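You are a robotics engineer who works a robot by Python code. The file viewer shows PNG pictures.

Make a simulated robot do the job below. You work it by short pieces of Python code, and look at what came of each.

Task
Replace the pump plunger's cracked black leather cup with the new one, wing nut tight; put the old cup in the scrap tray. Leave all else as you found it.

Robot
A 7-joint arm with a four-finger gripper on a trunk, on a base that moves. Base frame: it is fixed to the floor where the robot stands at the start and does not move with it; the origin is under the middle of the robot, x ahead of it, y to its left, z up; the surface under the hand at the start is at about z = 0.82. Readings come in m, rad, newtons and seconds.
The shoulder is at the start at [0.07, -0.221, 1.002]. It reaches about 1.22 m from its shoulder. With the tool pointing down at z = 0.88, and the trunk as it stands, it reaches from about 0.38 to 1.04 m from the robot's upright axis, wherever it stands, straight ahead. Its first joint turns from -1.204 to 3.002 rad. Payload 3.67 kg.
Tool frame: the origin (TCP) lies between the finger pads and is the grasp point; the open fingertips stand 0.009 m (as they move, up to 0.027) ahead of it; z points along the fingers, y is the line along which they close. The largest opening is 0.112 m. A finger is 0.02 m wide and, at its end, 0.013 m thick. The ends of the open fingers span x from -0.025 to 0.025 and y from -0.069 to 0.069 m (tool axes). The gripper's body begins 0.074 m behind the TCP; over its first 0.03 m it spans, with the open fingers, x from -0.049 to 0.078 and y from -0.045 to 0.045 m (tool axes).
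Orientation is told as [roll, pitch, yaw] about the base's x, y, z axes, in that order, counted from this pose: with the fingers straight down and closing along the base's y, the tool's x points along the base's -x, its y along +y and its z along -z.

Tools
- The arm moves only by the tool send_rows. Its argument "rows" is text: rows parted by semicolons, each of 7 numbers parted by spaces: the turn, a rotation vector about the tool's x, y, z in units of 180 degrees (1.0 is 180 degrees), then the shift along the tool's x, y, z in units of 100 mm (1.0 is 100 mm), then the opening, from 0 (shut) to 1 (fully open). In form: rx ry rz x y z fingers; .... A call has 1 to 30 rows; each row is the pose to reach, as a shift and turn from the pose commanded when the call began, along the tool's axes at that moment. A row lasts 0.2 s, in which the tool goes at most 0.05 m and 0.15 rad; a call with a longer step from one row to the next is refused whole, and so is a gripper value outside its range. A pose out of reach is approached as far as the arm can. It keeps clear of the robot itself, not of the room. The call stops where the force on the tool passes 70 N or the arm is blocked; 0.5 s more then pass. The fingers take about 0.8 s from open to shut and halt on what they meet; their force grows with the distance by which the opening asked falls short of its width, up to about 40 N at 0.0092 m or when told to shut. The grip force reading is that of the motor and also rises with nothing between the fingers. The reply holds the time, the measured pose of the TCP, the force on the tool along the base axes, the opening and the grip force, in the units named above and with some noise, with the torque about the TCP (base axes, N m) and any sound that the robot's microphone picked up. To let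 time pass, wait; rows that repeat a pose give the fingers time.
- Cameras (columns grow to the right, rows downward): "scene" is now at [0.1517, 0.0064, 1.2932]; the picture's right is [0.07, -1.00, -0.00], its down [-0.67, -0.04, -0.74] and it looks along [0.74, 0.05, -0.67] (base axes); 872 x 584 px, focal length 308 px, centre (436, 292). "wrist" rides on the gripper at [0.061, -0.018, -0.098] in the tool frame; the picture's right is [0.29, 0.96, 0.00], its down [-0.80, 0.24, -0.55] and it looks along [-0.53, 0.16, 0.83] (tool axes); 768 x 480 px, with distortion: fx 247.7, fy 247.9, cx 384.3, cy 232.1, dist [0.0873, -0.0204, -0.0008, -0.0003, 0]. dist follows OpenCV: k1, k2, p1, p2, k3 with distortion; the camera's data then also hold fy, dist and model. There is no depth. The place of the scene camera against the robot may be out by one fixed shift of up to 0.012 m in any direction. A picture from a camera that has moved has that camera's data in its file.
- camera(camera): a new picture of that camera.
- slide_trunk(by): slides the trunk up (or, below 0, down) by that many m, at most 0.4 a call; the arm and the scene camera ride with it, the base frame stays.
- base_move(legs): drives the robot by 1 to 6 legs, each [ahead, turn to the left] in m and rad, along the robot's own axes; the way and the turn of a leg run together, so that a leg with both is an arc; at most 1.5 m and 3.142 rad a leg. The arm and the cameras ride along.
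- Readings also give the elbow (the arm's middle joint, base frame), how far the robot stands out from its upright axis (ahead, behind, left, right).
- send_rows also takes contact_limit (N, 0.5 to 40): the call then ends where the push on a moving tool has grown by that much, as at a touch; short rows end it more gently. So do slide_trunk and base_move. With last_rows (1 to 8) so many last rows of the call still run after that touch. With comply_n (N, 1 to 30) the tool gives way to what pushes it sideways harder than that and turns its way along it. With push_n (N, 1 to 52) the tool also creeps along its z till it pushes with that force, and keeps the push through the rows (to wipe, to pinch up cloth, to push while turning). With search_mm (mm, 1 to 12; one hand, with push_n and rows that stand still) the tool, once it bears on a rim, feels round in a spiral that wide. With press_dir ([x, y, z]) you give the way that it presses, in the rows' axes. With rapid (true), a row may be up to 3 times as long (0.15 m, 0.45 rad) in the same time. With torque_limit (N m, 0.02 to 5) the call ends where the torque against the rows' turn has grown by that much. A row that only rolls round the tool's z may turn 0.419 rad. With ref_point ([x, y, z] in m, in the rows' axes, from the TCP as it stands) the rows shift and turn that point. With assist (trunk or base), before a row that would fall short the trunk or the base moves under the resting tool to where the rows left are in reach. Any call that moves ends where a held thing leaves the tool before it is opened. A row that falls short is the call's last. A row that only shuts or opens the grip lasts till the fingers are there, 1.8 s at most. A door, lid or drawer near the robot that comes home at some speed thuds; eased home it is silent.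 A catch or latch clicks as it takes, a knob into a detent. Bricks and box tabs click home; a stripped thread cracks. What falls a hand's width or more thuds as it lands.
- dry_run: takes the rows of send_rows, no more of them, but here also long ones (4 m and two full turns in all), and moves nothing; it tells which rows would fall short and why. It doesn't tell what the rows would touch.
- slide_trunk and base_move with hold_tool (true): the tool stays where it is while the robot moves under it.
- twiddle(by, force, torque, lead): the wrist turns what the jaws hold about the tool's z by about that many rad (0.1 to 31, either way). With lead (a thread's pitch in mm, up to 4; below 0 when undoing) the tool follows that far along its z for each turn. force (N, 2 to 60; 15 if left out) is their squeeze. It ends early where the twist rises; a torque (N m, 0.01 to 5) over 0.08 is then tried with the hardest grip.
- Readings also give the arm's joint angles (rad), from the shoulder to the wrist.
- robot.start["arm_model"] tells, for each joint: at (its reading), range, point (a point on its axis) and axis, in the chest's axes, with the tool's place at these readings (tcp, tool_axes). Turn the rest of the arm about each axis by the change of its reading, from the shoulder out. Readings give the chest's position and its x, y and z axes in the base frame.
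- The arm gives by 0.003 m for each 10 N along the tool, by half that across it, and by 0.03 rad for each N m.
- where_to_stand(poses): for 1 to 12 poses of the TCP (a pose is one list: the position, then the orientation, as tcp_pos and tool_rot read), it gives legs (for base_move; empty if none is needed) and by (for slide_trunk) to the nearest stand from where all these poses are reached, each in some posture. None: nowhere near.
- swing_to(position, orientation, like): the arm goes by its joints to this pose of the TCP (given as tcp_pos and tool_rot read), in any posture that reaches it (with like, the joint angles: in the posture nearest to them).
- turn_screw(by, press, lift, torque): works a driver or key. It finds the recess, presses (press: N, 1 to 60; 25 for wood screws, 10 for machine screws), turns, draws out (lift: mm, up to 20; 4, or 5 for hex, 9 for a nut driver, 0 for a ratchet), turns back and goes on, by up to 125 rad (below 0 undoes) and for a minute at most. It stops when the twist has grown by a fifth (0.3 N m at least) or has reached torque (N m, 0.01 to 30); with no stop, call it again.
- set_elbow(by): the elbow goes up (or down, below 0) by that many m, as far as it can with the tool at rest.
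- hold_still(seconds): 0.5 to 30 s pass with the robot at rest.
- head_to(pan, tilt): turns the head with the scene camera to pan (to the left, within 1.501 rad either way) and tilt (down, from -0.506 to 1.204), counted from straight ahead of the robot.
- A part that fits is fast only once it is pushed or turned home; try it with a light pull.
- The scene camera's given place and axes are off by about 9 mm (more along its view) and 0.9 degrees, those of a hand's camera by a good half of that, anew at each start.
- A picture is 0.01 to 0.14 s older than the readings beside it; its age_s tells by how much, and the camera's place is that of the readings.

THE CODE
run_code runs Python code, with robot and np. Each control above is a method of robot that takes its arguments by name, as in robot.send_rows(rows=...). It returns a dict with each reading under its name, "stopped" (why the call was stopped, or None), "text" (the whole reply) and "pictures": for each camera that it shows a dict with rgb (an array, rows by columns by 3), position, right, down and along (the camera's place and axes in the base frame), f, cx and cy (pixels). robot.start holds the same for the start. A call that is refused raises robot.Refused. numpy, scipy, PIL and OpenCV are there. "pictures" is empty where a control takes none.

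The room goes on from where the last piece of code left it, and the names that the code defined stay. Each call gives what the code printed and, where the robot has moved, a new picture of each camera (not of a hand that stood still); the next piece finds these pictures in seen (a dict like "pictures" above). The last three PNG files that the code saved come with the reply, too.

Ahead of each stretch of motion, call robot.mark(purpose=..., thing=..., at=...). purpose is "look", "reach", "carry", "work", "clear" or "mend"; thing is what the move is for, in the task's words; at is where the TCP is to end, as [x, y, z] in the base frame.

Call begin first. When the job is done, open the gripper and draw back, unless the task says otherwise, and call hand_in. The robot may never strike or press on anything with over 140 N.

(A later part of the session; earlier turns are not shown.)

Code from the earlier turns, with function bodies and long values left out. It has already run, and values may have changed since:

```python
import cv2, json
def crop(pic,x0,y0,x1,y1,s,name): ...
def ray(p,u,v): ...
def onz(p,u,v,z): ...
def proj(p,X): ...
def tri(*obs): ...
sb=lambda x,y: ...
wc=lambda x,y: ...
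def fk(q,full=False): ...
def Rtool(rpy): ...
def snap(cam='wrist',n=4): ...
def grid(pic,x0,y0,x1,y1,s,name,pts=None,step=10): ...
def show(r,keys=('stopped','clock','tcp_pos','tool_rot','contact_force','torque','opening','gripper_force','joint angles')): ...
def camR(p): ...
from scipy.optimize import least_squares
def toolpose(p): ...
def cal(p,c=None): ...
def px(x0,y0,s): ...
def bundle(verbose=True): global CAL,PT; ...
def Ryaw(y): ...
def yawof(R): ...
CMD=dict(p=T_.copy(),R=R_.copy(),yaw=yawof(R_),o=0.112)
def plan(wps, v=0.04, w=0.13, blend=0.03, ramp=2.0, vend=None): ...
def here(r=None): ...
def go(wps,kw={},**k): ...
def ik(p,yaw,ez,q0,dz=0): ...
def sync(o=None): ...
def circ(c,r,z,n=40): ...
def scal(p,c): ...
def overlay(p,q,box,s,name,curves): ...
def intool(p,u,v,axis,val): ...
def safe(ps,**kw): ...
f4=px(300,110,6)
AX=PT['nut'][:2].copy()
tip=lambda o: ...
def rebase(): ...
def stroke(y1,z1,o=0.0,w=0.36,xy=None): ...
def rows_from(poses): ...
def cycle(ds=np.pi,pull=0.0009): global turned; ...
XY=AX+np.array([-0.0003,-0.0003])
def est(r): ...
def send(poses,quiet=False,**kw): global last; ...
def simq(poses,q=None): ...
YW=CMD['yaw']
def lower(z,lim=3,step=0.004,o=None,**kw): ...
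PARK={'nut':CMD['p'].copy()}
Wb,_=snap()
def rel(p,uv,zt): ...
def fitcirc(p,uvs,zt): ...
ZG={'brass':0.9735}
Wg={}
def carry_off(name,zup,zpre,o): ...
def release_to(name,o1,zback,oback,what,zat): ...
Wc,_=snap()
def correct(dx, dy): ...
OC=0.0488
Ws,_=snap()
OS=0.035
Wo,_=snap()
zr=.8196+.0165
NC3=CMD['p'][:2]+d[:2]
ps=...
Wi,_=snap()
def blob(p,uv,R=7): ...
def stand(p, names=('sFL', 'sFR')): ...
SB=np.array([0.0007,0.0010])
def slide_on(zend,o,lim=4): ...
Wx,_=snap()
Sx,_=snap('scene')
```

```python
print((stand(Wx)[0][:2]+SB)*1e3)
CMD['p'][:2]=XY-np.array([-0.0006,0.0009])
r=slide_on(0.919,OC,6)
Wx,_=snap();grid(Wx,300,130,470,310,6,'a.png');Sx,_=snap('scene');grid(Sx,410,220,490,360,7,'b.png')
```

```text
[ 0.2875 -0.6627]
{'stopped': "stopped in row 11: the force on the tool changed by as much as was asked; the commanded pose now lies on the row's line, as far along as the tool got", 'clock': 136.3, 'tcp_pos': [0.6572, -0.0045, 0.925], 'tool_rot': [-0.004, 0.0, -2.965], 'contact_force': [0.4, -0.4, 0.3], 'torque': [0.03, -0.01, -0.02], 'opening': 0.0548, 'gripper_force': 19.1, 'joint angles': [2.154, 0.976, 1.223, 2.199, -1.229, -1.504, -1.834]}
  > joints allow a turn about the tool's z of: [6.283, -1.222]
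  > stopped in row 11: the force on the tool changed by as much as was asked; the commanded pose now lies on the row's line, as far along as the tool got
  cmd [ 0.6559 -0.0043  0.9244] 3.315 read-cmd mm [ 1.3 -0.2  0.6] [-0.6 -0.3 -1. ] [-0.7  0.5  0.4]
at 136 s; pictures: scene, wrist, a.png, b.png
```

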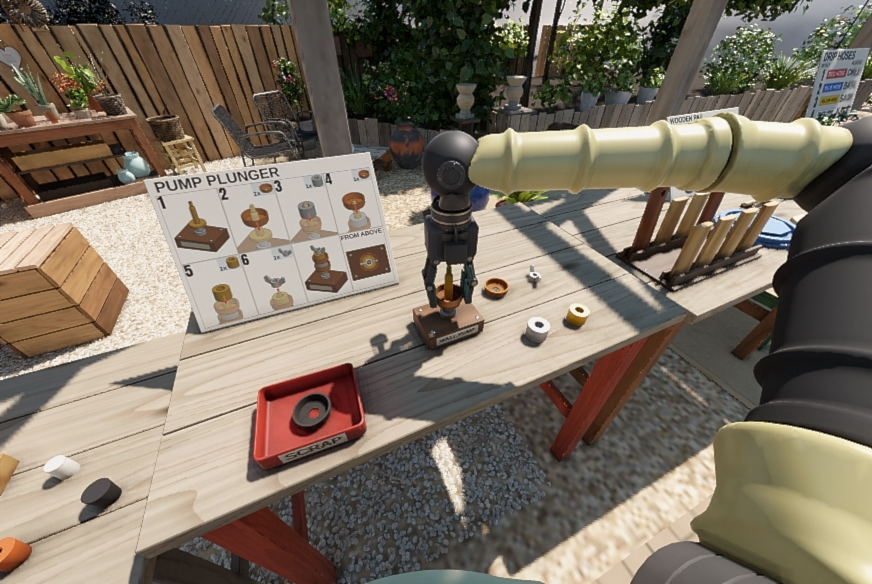

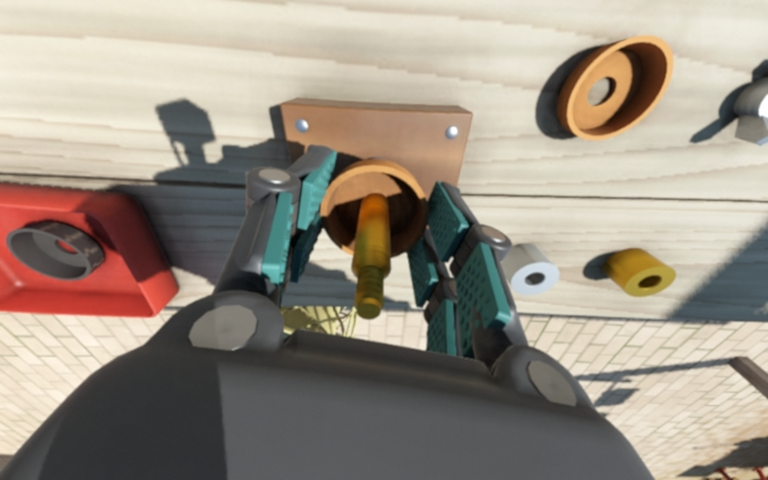

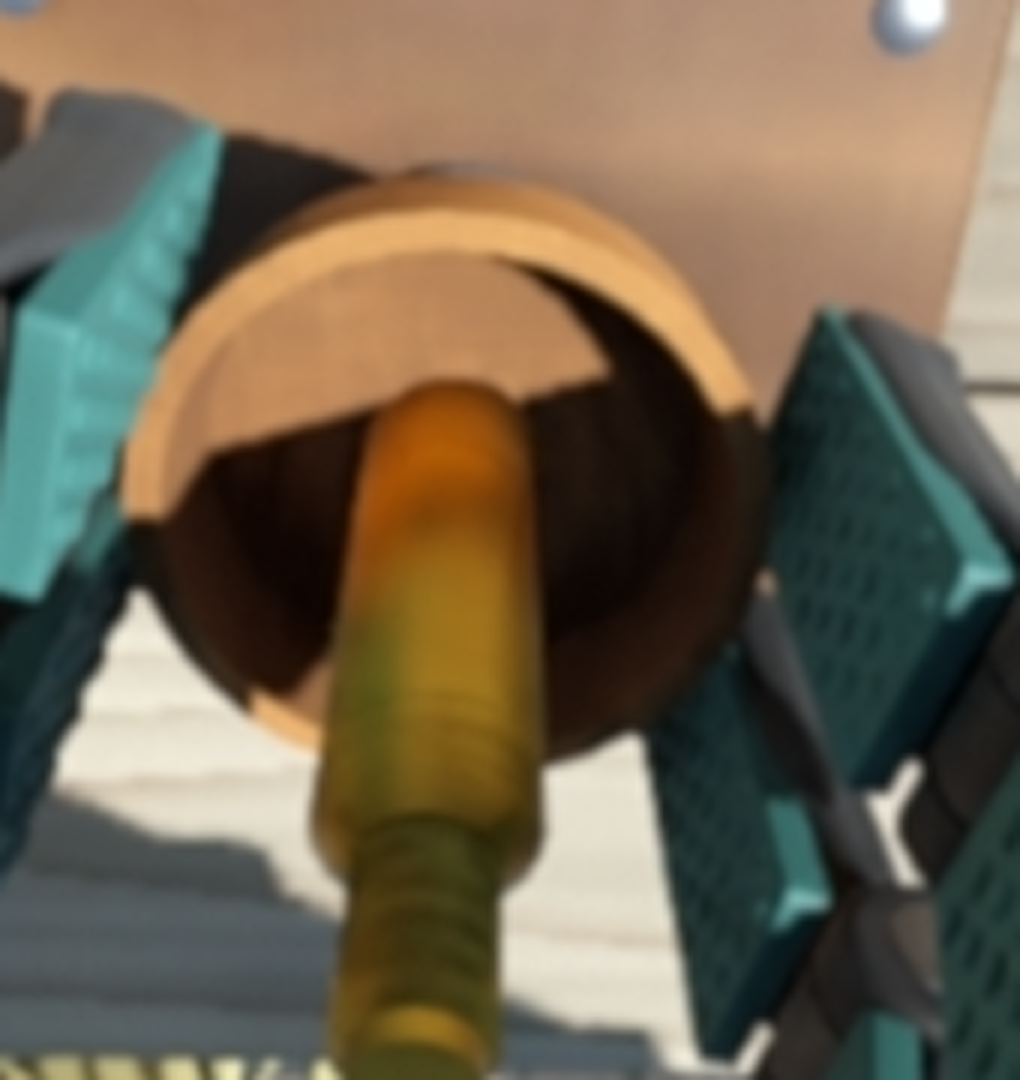

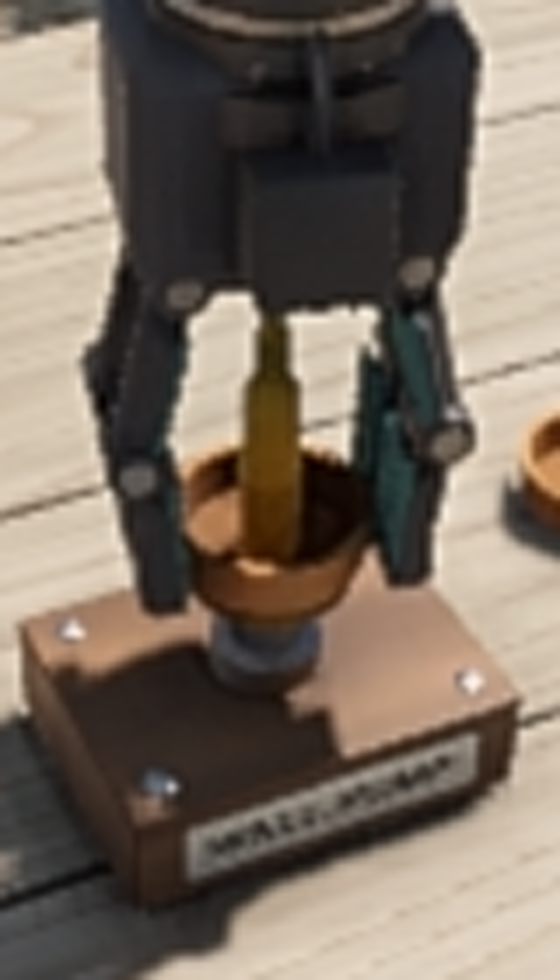

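```python
NM={'brass':'brass sleeve','cup':'upper cup','spacer':'spacer','nut':'wing nut','new':'new cup'}
def fetch(prev,o1,name,o2,zpre,xy=None):
    p=CMD['p'].copy();xy=PARK[name][:2] if xy is None else xy
    robot.mark(purpose='clear',thing=NM[prev],at=[*XY,1.01])
    safe([(p,YW,o1-0.008),(p+[0,0,.001],YW,o1)],quiet=True)
    robot.mark(purpose='reach',thing=NM[name],at=[*xy,PARK[name][2]])
    return safe(plan([([*XY,1.028],YW,o1),([*(XY*.45+xy*.55),1.015],YW,(o1+o2)/2),([*xy,zpre+0.06],YW,o2),([*xy,zpre],YW,o2)],blend=[0.022,0.05,0.035],ramp=2.5))
r=fetch('new',0.070,'spacer',0.06,0.88)
Wp,_=snap();grid(Wp,300,110,470,290,6,'a.png');Sx,_=snap('scene');grid(Sx,410,220,490,360,7,'b.png')
```

```text
{'stopped': None, 'clock': 140.5, 'tcp_pos': [0.6301, -0.1825, 0.8808], 'tool_rot': [0.004, -0.001, -2.971], 'contact_force': [-0.3, -0.2, 0.3], 'torque': [0.0, -0.02, 0.03], 'opening': 0.0601, 'gripper_force': 0.1, 'joint angles': [2.236, 1.401, 1.122, 2.349, -1.353, -1.648, -2.054]}
  > joints allow a turn about the tool's z of: [5.061, -0.873]
  cmd [ 0.6302 -0.1826  0.88  ] 3.315 read-cmd mm [-0.1  0.1  0.8] [-0.6  0.5 -0.6] [0.3 0.3 2.8]
at 140 s; pictures: scene, wrist, a.png, b.png
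```

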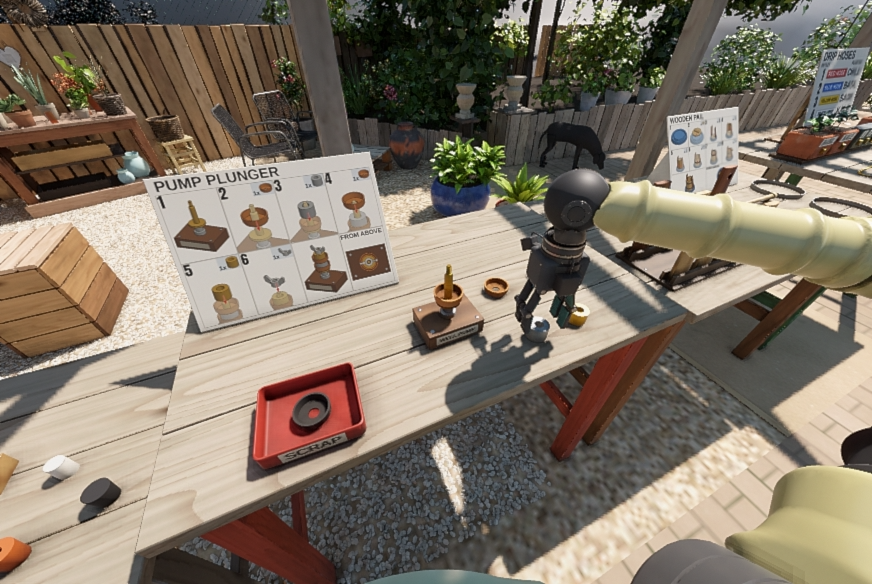

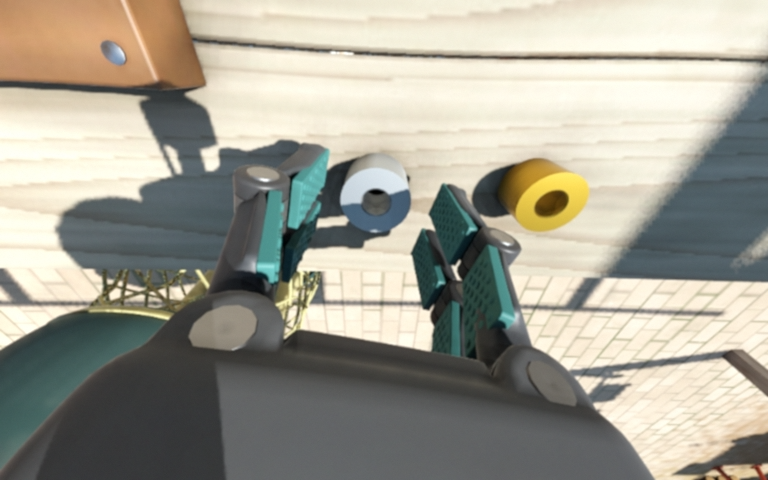

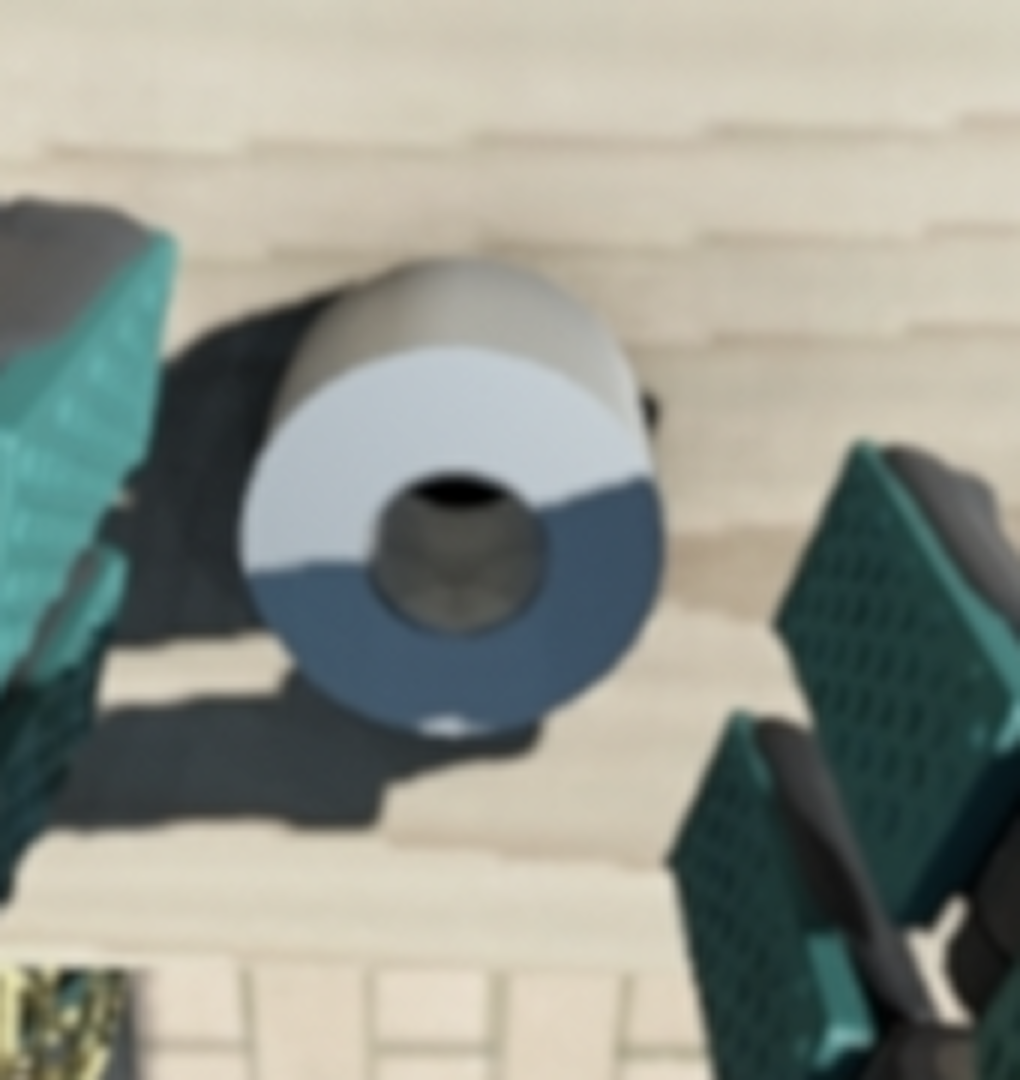

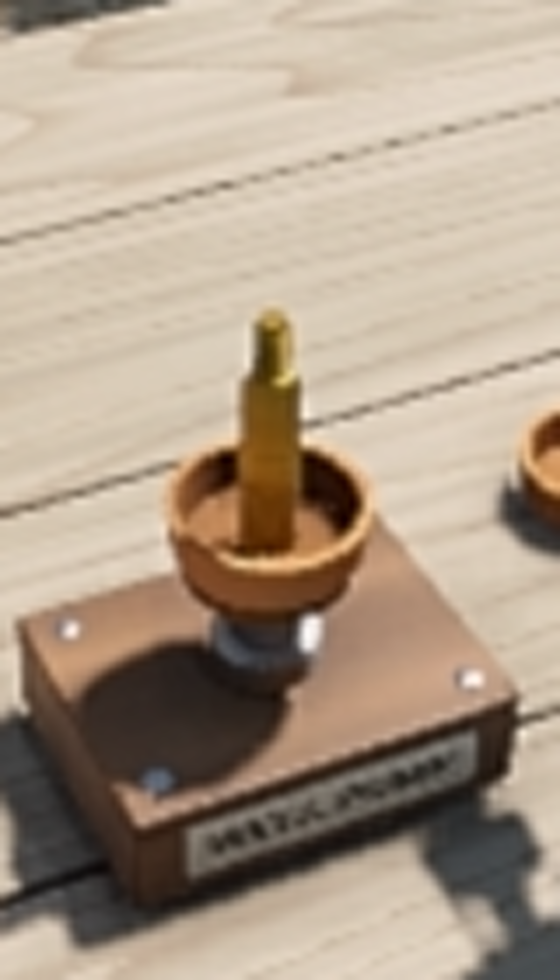

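```python
ref=fitcirc(Wg['spacer'],[f4(*a) for a in((450,416),(214,620),(687,615),(290,475),(610,478))],.0150);print('ref',ref)
c,e=fitcirc(Wp,[f4(*a) for a in((453,345),(240,540),(667,540),(453,738),(305,400),(605,400))],.0150+.88-.8623);print(c,e)
d=CMD['R']@np.r_[c[:2]-ref[0][:2],0];xy=CMD['p'][:2]+d[:2];print(d)
z=0.8623
r=safe(plan([([*xy,z],YW,0.05)],v=0.012,ramp=1.3)+[([*xy,z],YW,OS)])
Wq,_=snap();grid(Wq,300,110,470,290,6,'a.png')
```

```text
ref (array([-0.0001,  0.0002,  0.0212]), np.float64(0.00026602573024890955))
[-0.0002  0.0002  0.0214] 0.0002897747688638229
[-0.0001 -0.      0.    ]
{'stopped': None, 'clock': 141.9, 'tcp_pos': [0.6307, -0.1836, 0.8623], 'tool_rot': [0.002, -0.002, -2.971], 'contact_force': [1.2, 0.0, 2.0], 'torque': [-0.01, 0.03, 0.02], 'opening': 0.0404, 'gripper_force': 22.6, 'joint angles': [2.217, 1.407, 1.1, 2.356, -1.384, -1.621, -2.054]}
  > joints allow a turn about the tool's z of: [5.061, -0.873]
  cmd [ 0.6301 -0.1826  0.8623] 3.315 read-cmd mm [ 0.6 -1.   0. ] [-0.2  0.6  0.6] [0.8 0.3 2.7]
at 142 s; pictures: scene, wrist, a.png
```

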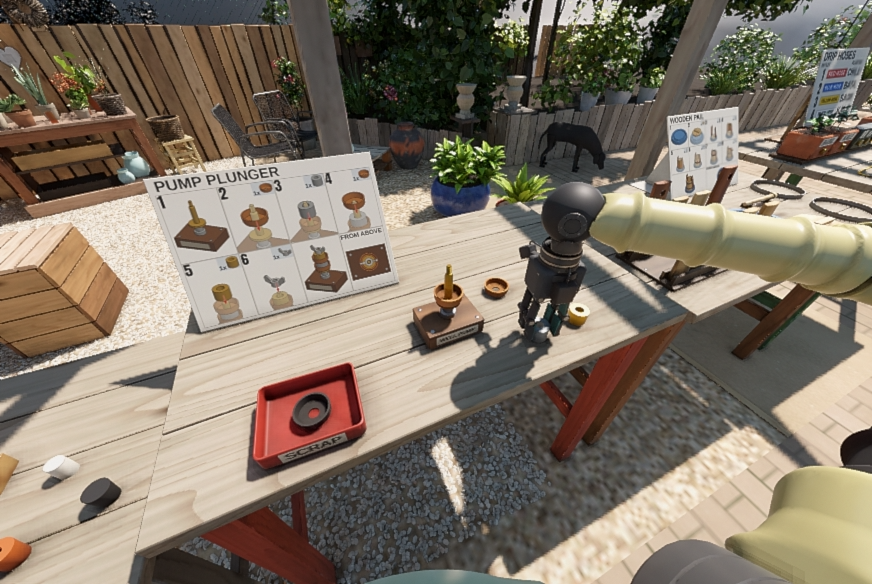

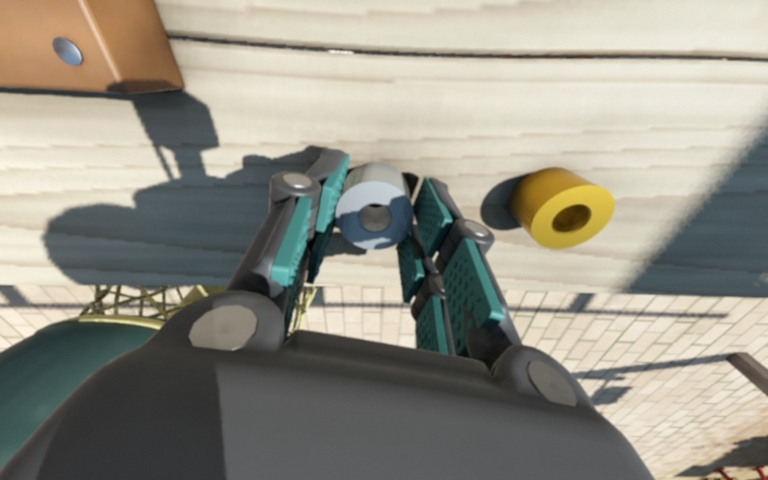

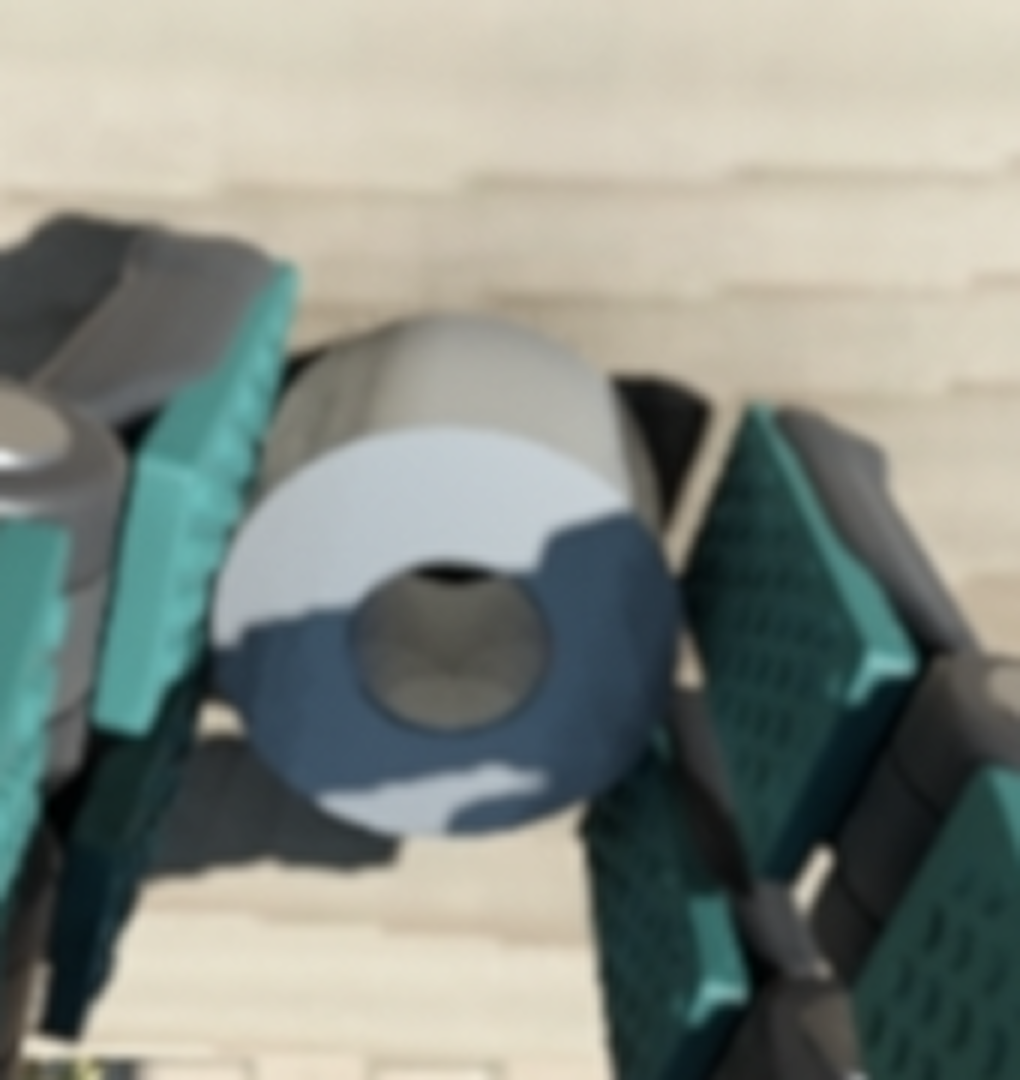

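```python
def carry_on(name,o,zhi,zpre):
    xy=CMD['p'][:2].copy()
    robot.mark(purpose='carry',thing=NM[name],at=[*XY,ZG[name]])
    return safe(plan([([*xy,0.95],YW,o),([*(XY*.55+xy*.45),zhi],YW,o),([*XY,zhi],YW,o),([*XY,zpre],YW,o)],blend=[0.04,0.05,0.018],v=0.036,ramp=3))
r=carry_on('spacer',OS,1.044,1.02)
Wi,_=snap();grid(Wi,300,90,470,270,6,'a.png');s_,dz=stand(Wi);print((s_[:2]+SB)*1e3,s_[2],dz)
```

```text
{'stopped': None, 'clock': 144.9, 'tcp_pos': [0.6544, -0.0039, 1.0194], 'tool_rot': [0.002, -0.002, -2.969], 'contact_force': [-1.0, 0.1, -2.5], 'torque': [-0.02, 0.02, -0.02], 'opening': 0.0404, 'gripper_force': 22.5, 'joint angles': [2.264, 0.946, 1.285, 2.115, -1.087, -1.618, -1.862]}
  > joints allow a turn about the tool's z of: [5.411, -1.222]
  cmd [ 0.6541 -0.0048  1.02  ] 3.315 read-cmd mm [ 0.3  0.9 -0.6] [-0.8  0.7 -0.4] [-0.8  1.6  1.2]
[0.474 0.728] 0.048241026659883564 -0.00017435745143149216
at 145 s; pictures: scene, wrist, a.png
```

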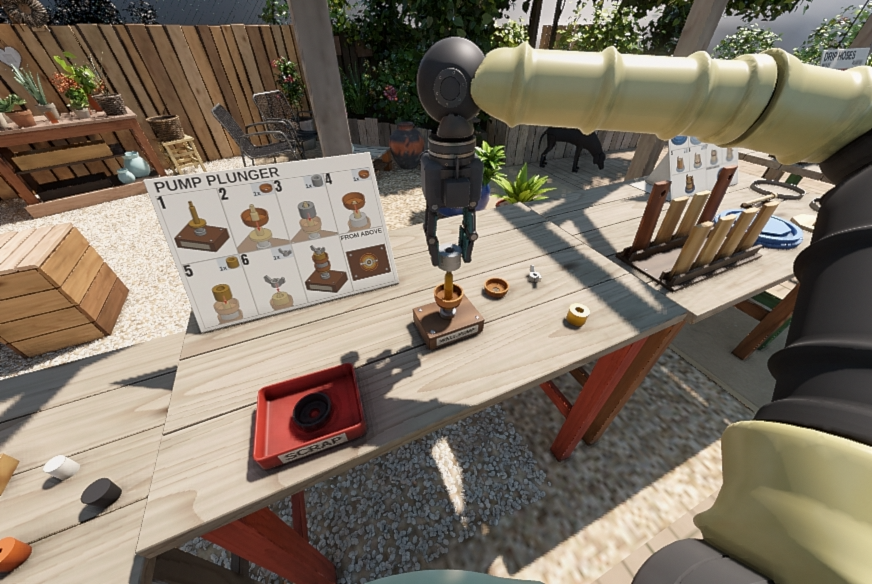

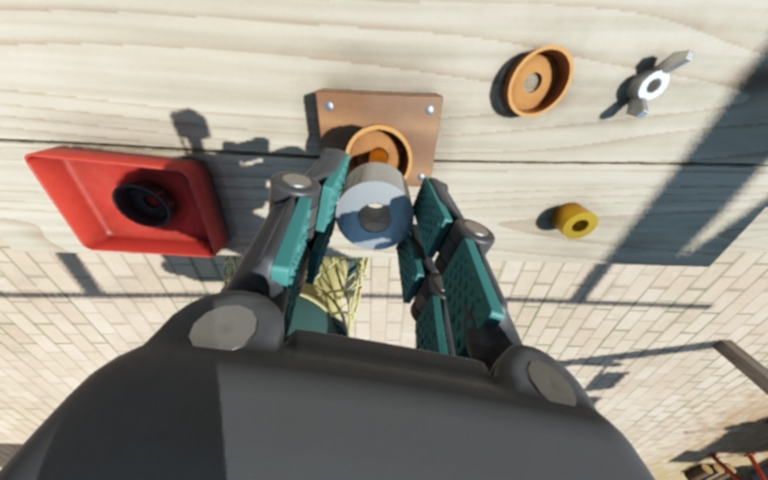

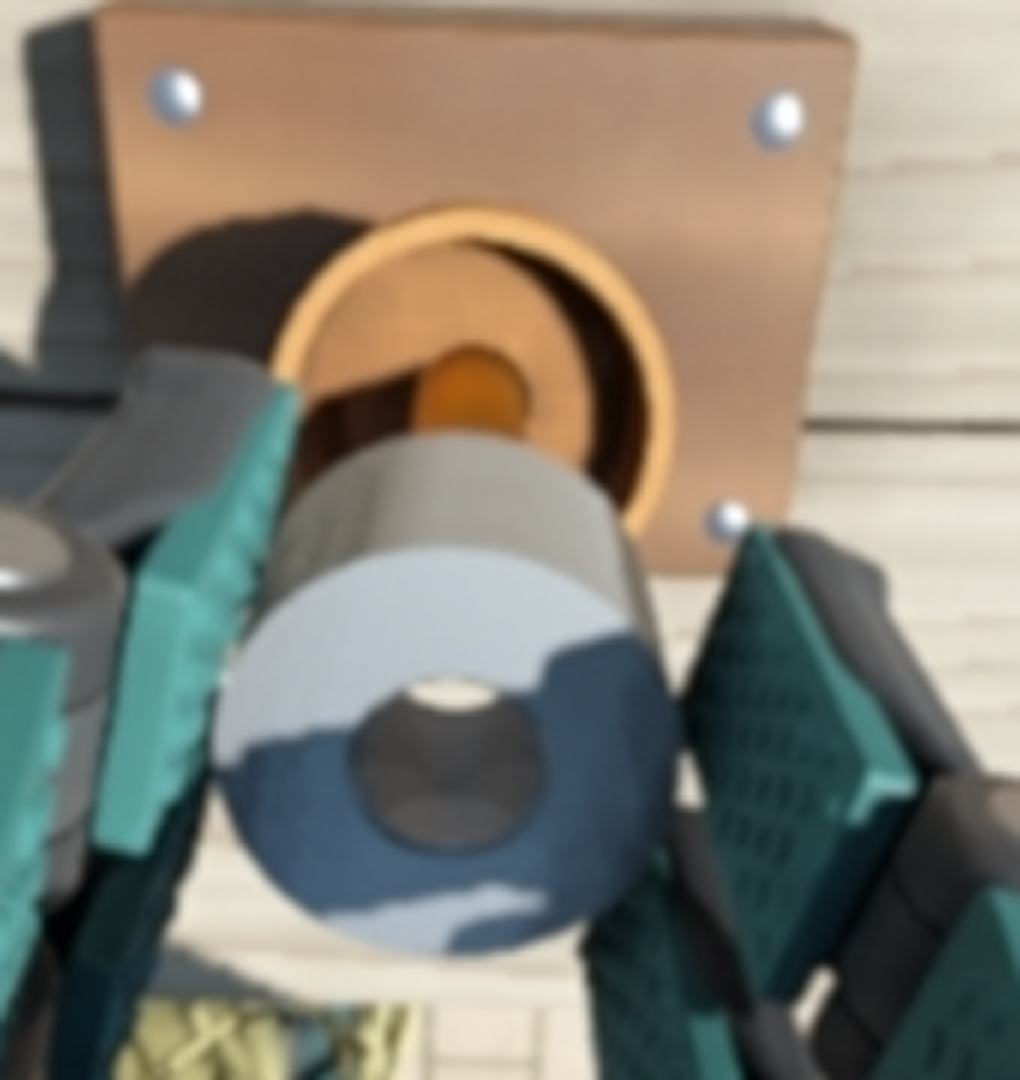

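```python
def slide_on(zend,o,lim=6):
    z0=CMD['p'][2];zs=np.r_[z0-0.002,np.arange(z0-0.006,zend,-0.005),zend]
    r=safe([([*XY,zz],YW,o) for zz in zs],contact_limit=lim);CMD['p'][:2]=XY;return r
correct(0.0004,0.0001)
r=slide_on(0.935,OS,7)
Wx,_=snap();grid(Wx,300,110,470,290,6,'a.png');Sx,_=snap('scene');grid(Sx,410,220,490,360,7,'b.png');print((stand(Wx)[0][:2]+SB)*1e3)
```

```text
{'stopped': "stopped in row 18: the force on the tool changed by as much as was asked; the commanded pose now lies on the row's line, as far along as the tool got", 'clock': 149.2, 'tcp_pos': [0.6567, -0.0038, 0.942], 'tool_rot': [0.002, -0.002, -2.969], 'contact_force': [0.5, 0.4, -2.2], 'torque': [0.03, -0.06, 0.0], 'opening': 0.0404, 'gripper_force': 22.9, 'joint angles': [2.19, 0.967, 1.218, 2.183, -1.196, -1.52, -1.84]}
  > joints allow a turn about the tool's z of: [6.283, -1.222]
  > stopped in row 18: the force on the tool changed by as much as was asked; the commanded pose now lies on the row's line, as far along as the tool got
  cmd [ 0.6557 -0.0042  0.9411] 3.315 read-cmd mm [1.  0.4 0.9] [-0.4 -0.1 -0.4] [-0.6 -0.3 -0.5]
[-0.2695 -0.1588]
at 149 s; pictures: scene, wrist, a.png, b.png
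```

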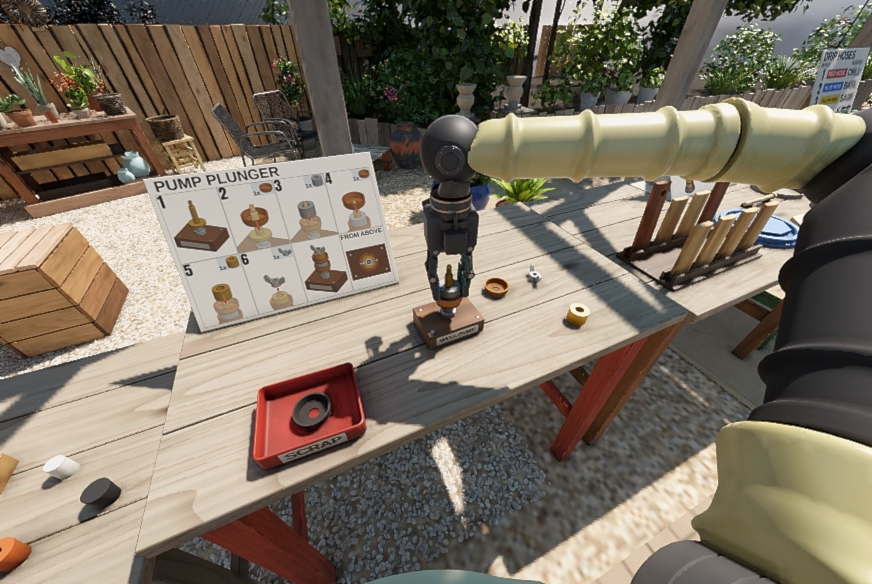

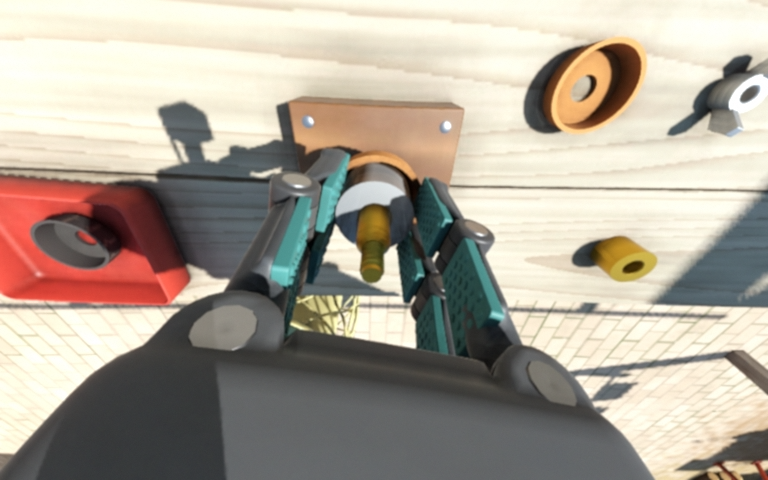

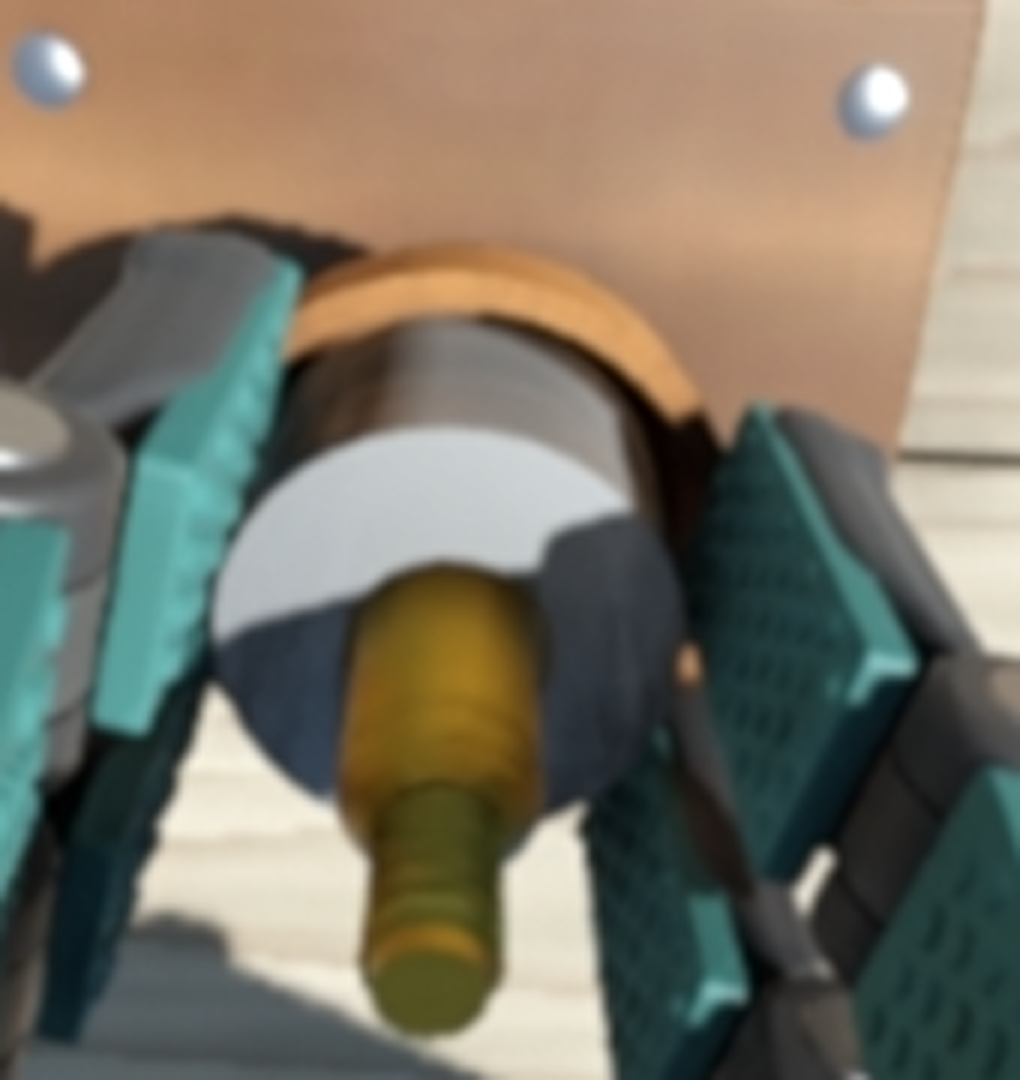

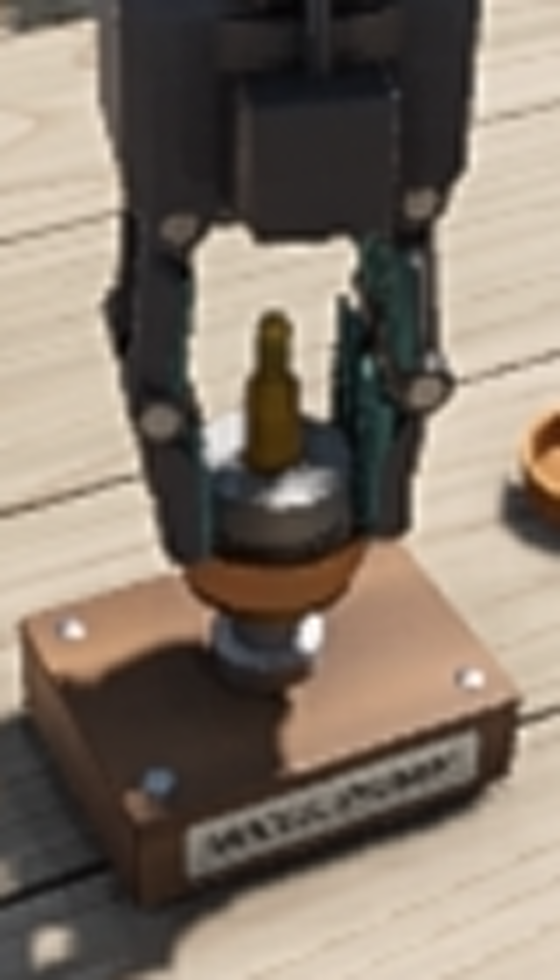

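```python
r=fetch('spacer',0.056,'cup',0.076,0.867)
Wp,_=snap();grid(Wp,300,110,470,290,6,'a.png');Sx,_=snap('scene');grid(Sx,410,220,530,360,7,'b.png')
```

```text
{'stopped': None, 'clock': 152.9, 'tcp_pos': [0.767, -0.1208, 0.8672], 'tool_rot': [0.001, -0.001, -2.967], 'contact_force': [0.1, -0.7, 0.0], 'torque': [0.04, 0.04, -0.03], 'opening': 0.0762, 'gripper_force': 0.0, 'joint angles': [2.105, 1.148, 1.122, 2.03, -1.363, -1.518, -2.159]}
  > joints allow a turn about the tool's z of: [5.236, -0.873]
  cmd [ 0.7671 -0.1211  0.867 ] 3.315 read-cmd mm [-0.   0.3  0.2] [ 0.8  0.6 -1. ] [1.5 1.3 0.4]
at 153 s; pictures: scene, wrist, a.png, b.png
```

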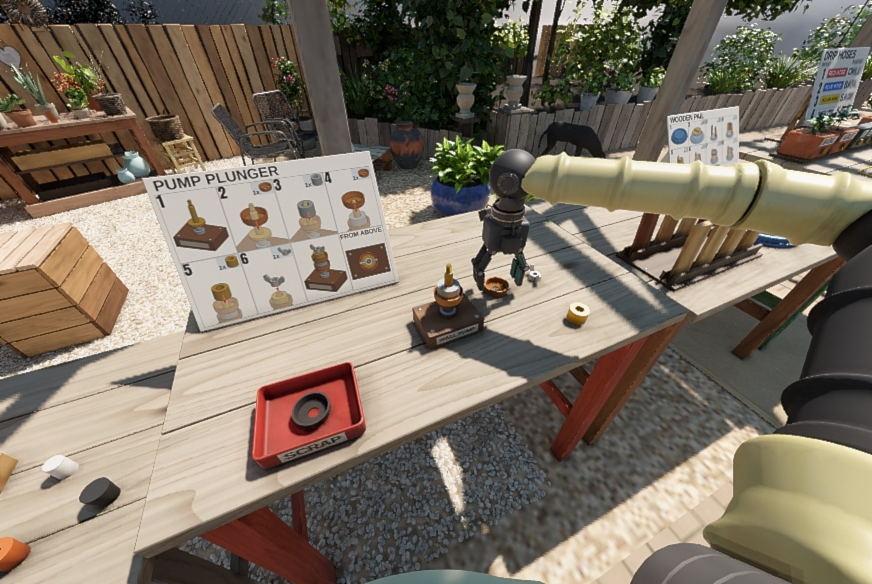

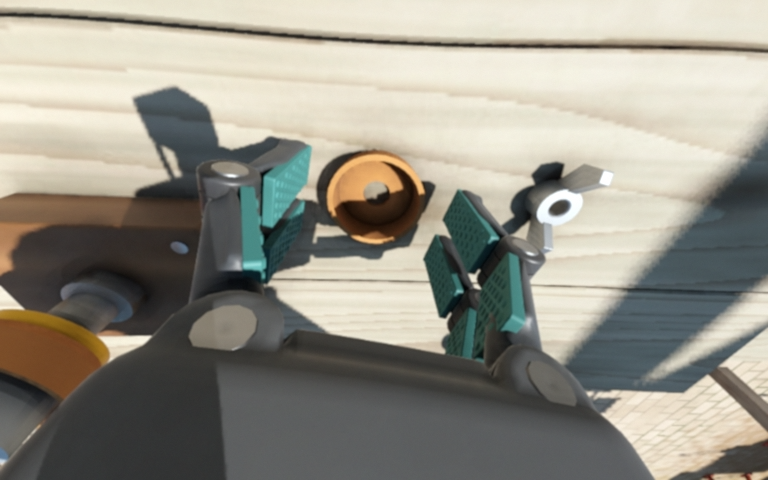

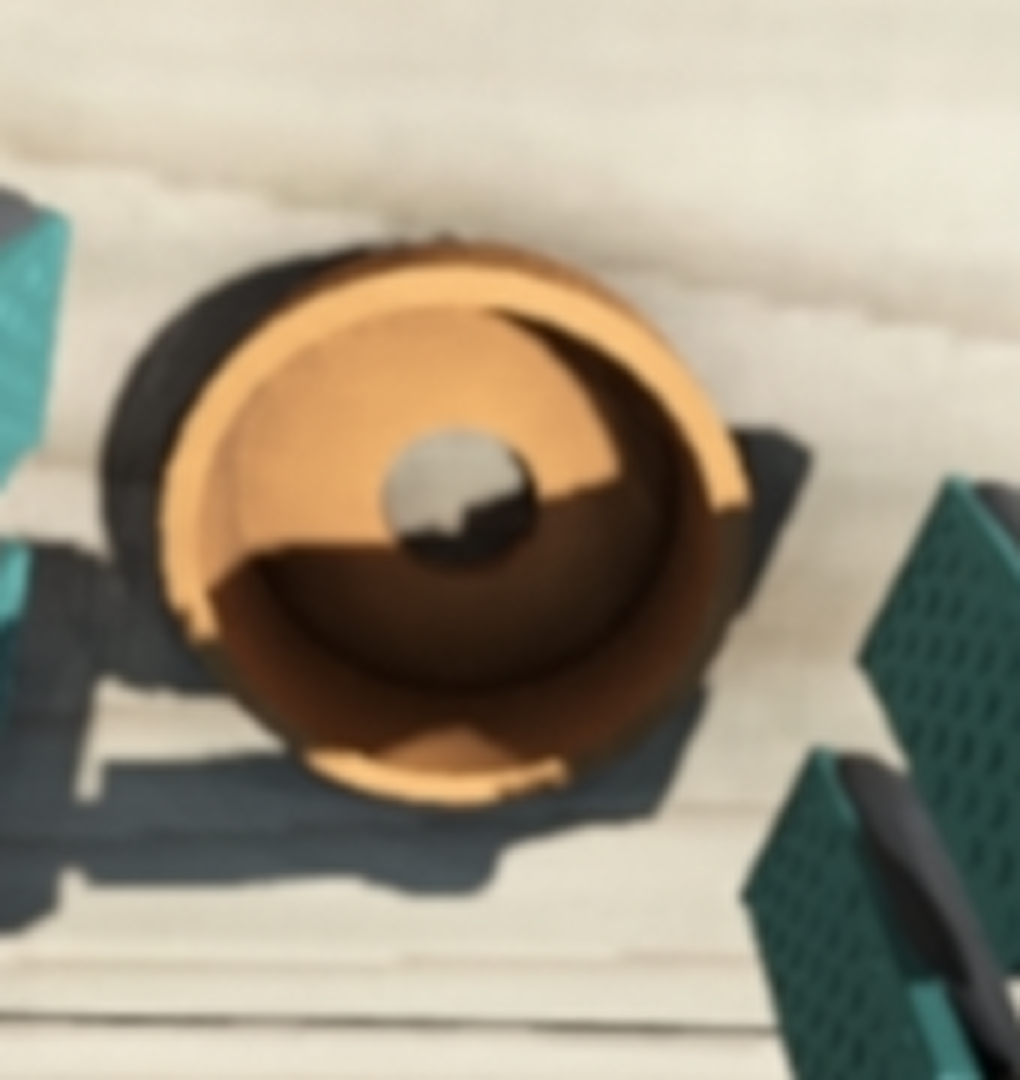

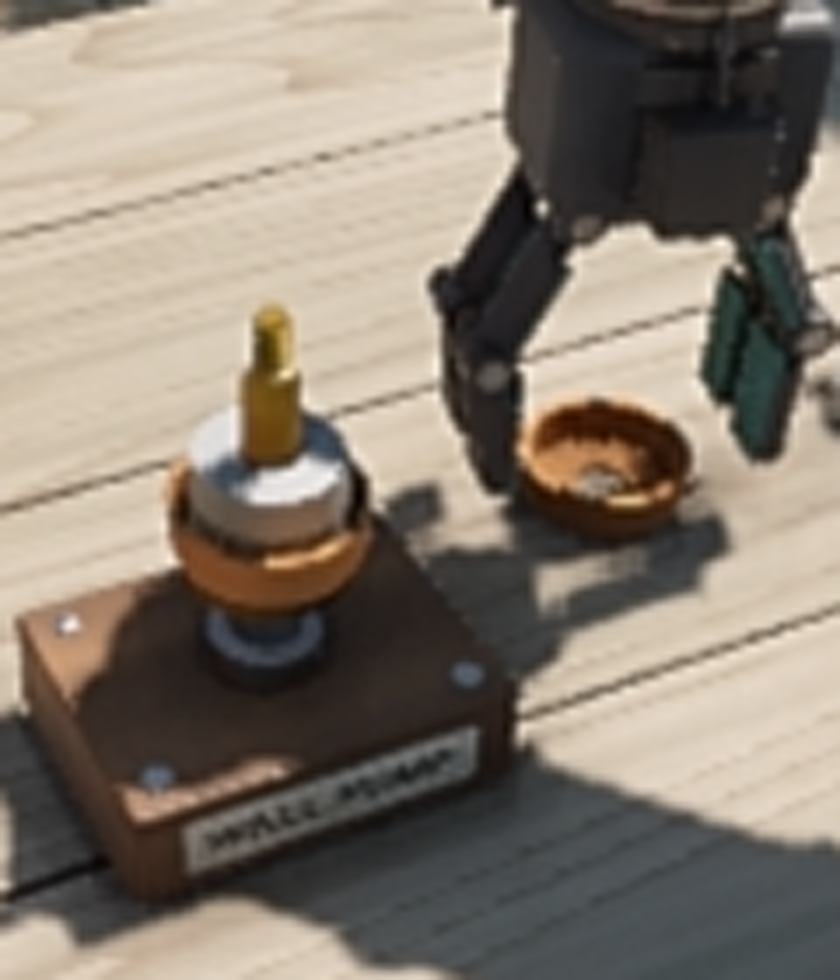

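```python
c,e=fitcirc(Wp,[f4(*a) for a in((460,264),(162,525),(750,510),(450,808),(305,760),(570,780),(255,330),(665,335))],.8672-zr);print(c,e)
d=CMD['R']@np.r_[c[:2]-[0.0003,-0.0001],0];xy=CMD['p'][:2]+d[:2];print(d)
z=0.8495
r=safe(plan([([*xy,z],YW,0.066)],v=0.012,ramp=1.3)+[([*xy,z],YW,OC)])
Wq,_=snap();grid(Wq,300,110,470,290,6,'a.png')
```

```text
[0.     0.0005 0.0292] 0.0007816850099051816
[-0.0001 -0.0007  0.    ]
{'stopped': None, 'clock': 154.3, 'tcp_pos': [0.7677, -0.1213, 0.8501], 'tool_rot': [-0.001, -0.001, -2.967], 'contact_force': [0.0, 1.4, 0.1], 'torque': [-0.01, -0.02, -0.05], 'opening': 0.0551, 'gripper_force': 22.8, 'joint angles': [2.089, 1.15, 1.105, 2.037, -1.382, -1.492, -2.157]}
  > joints allow a turn about the tool's z of: [6.283, -0.873]
  cmd [ 0.7669 -0.1218  0.8495] 3.315 read-cmd mm [0.8 0.5 0.6] [ 0.5  0.4 -0.6] [1.1 2.  0. ]
at 154 s; pictures: scene, wrist, a.png
```

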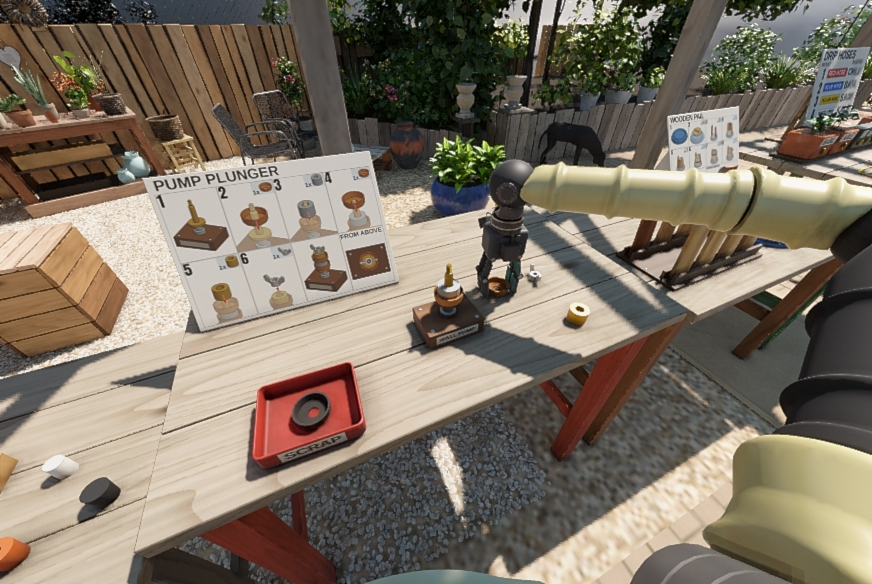

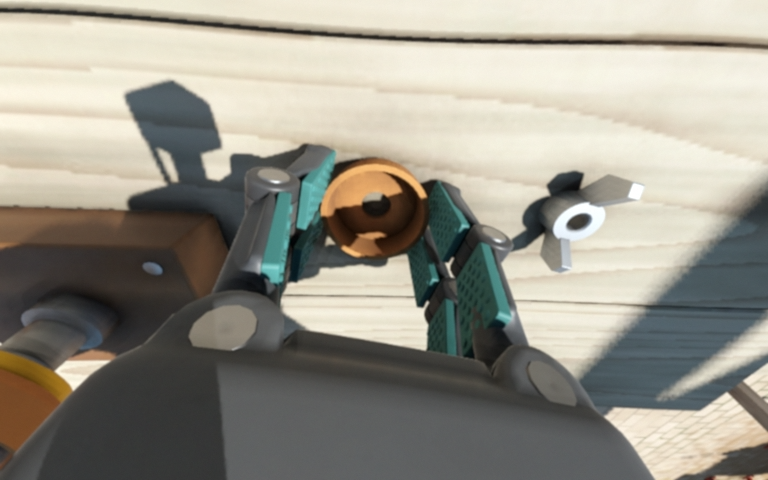

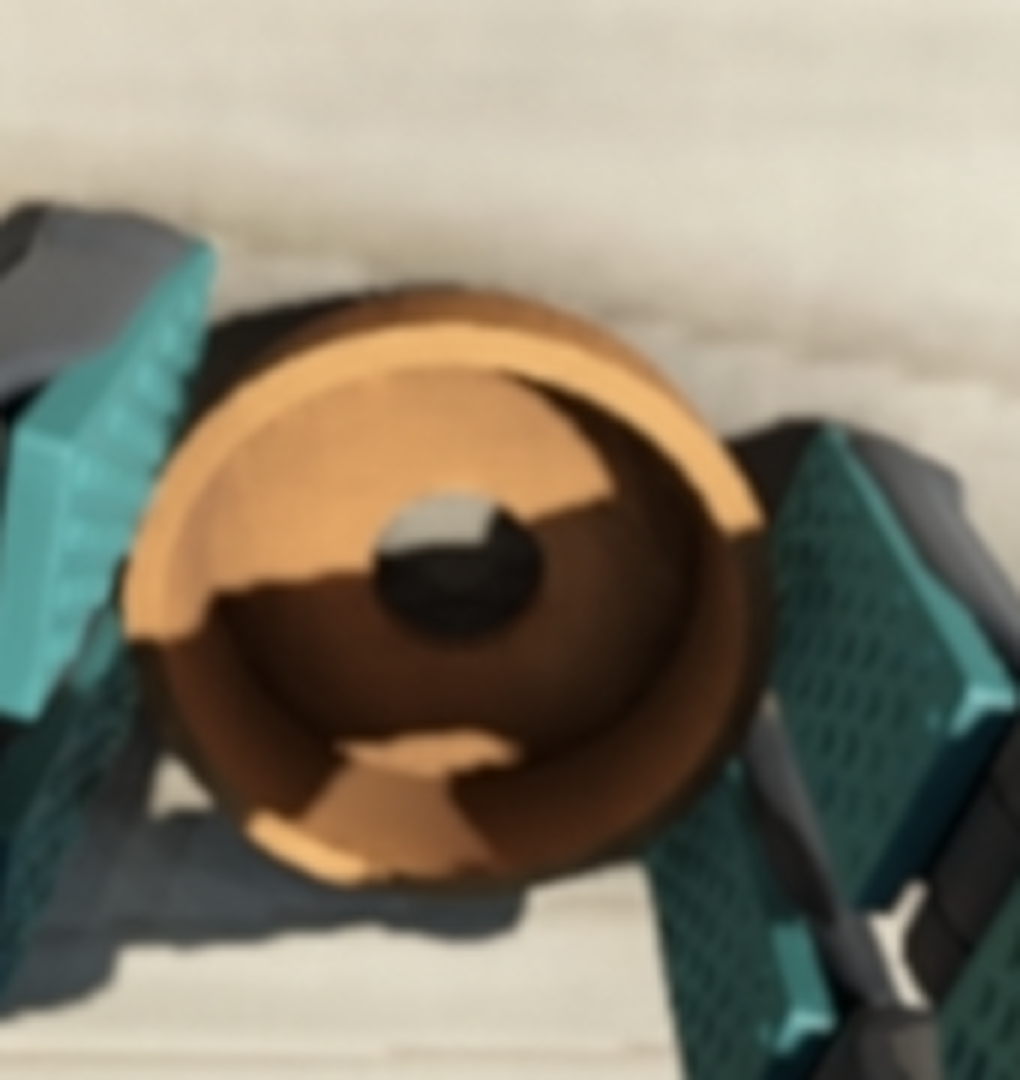

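```python
r=carry_on('cup',OC,1.033,1.007)
Wi,_=snap();grid(Wi,300,110,470,290,6,'a.png');s_,dz=stand(Wi);print((s_[:2]+SB)*1e3,s_[2],dz)
```

```text
{'stopped': None, 'clock': 157.2, 'tcp_pos': [0.6539, -0.0051, 1.008], 'tool_rot': [-0.001, -0.001, -2.967], 'contact_force': [0.7, 0.1, 0.7], 'torque': [-0.02, 0.02, -0.02], 'opening': 0.0551, 'gripper_force': 22.0, 'joint angles': [2.262, 0.949, 1.264, 2.128, -1.101, -1.597, -1.866]}
  > joints allow a turn about the tool's z of: [5.411, -1.222]
  cmd [ 0.6541 -0.0048  1.007 ] 3.315 read-cmd mm [-0.2 -0.3  1. ] [ 0.1  1.1 -0.1] [0.5 1.2 1.3]
[-0.3519  0.5754] 0.03515855259615495 0.00023899585513106525
at 157 s; pictures: scene, wrist, a.png
```

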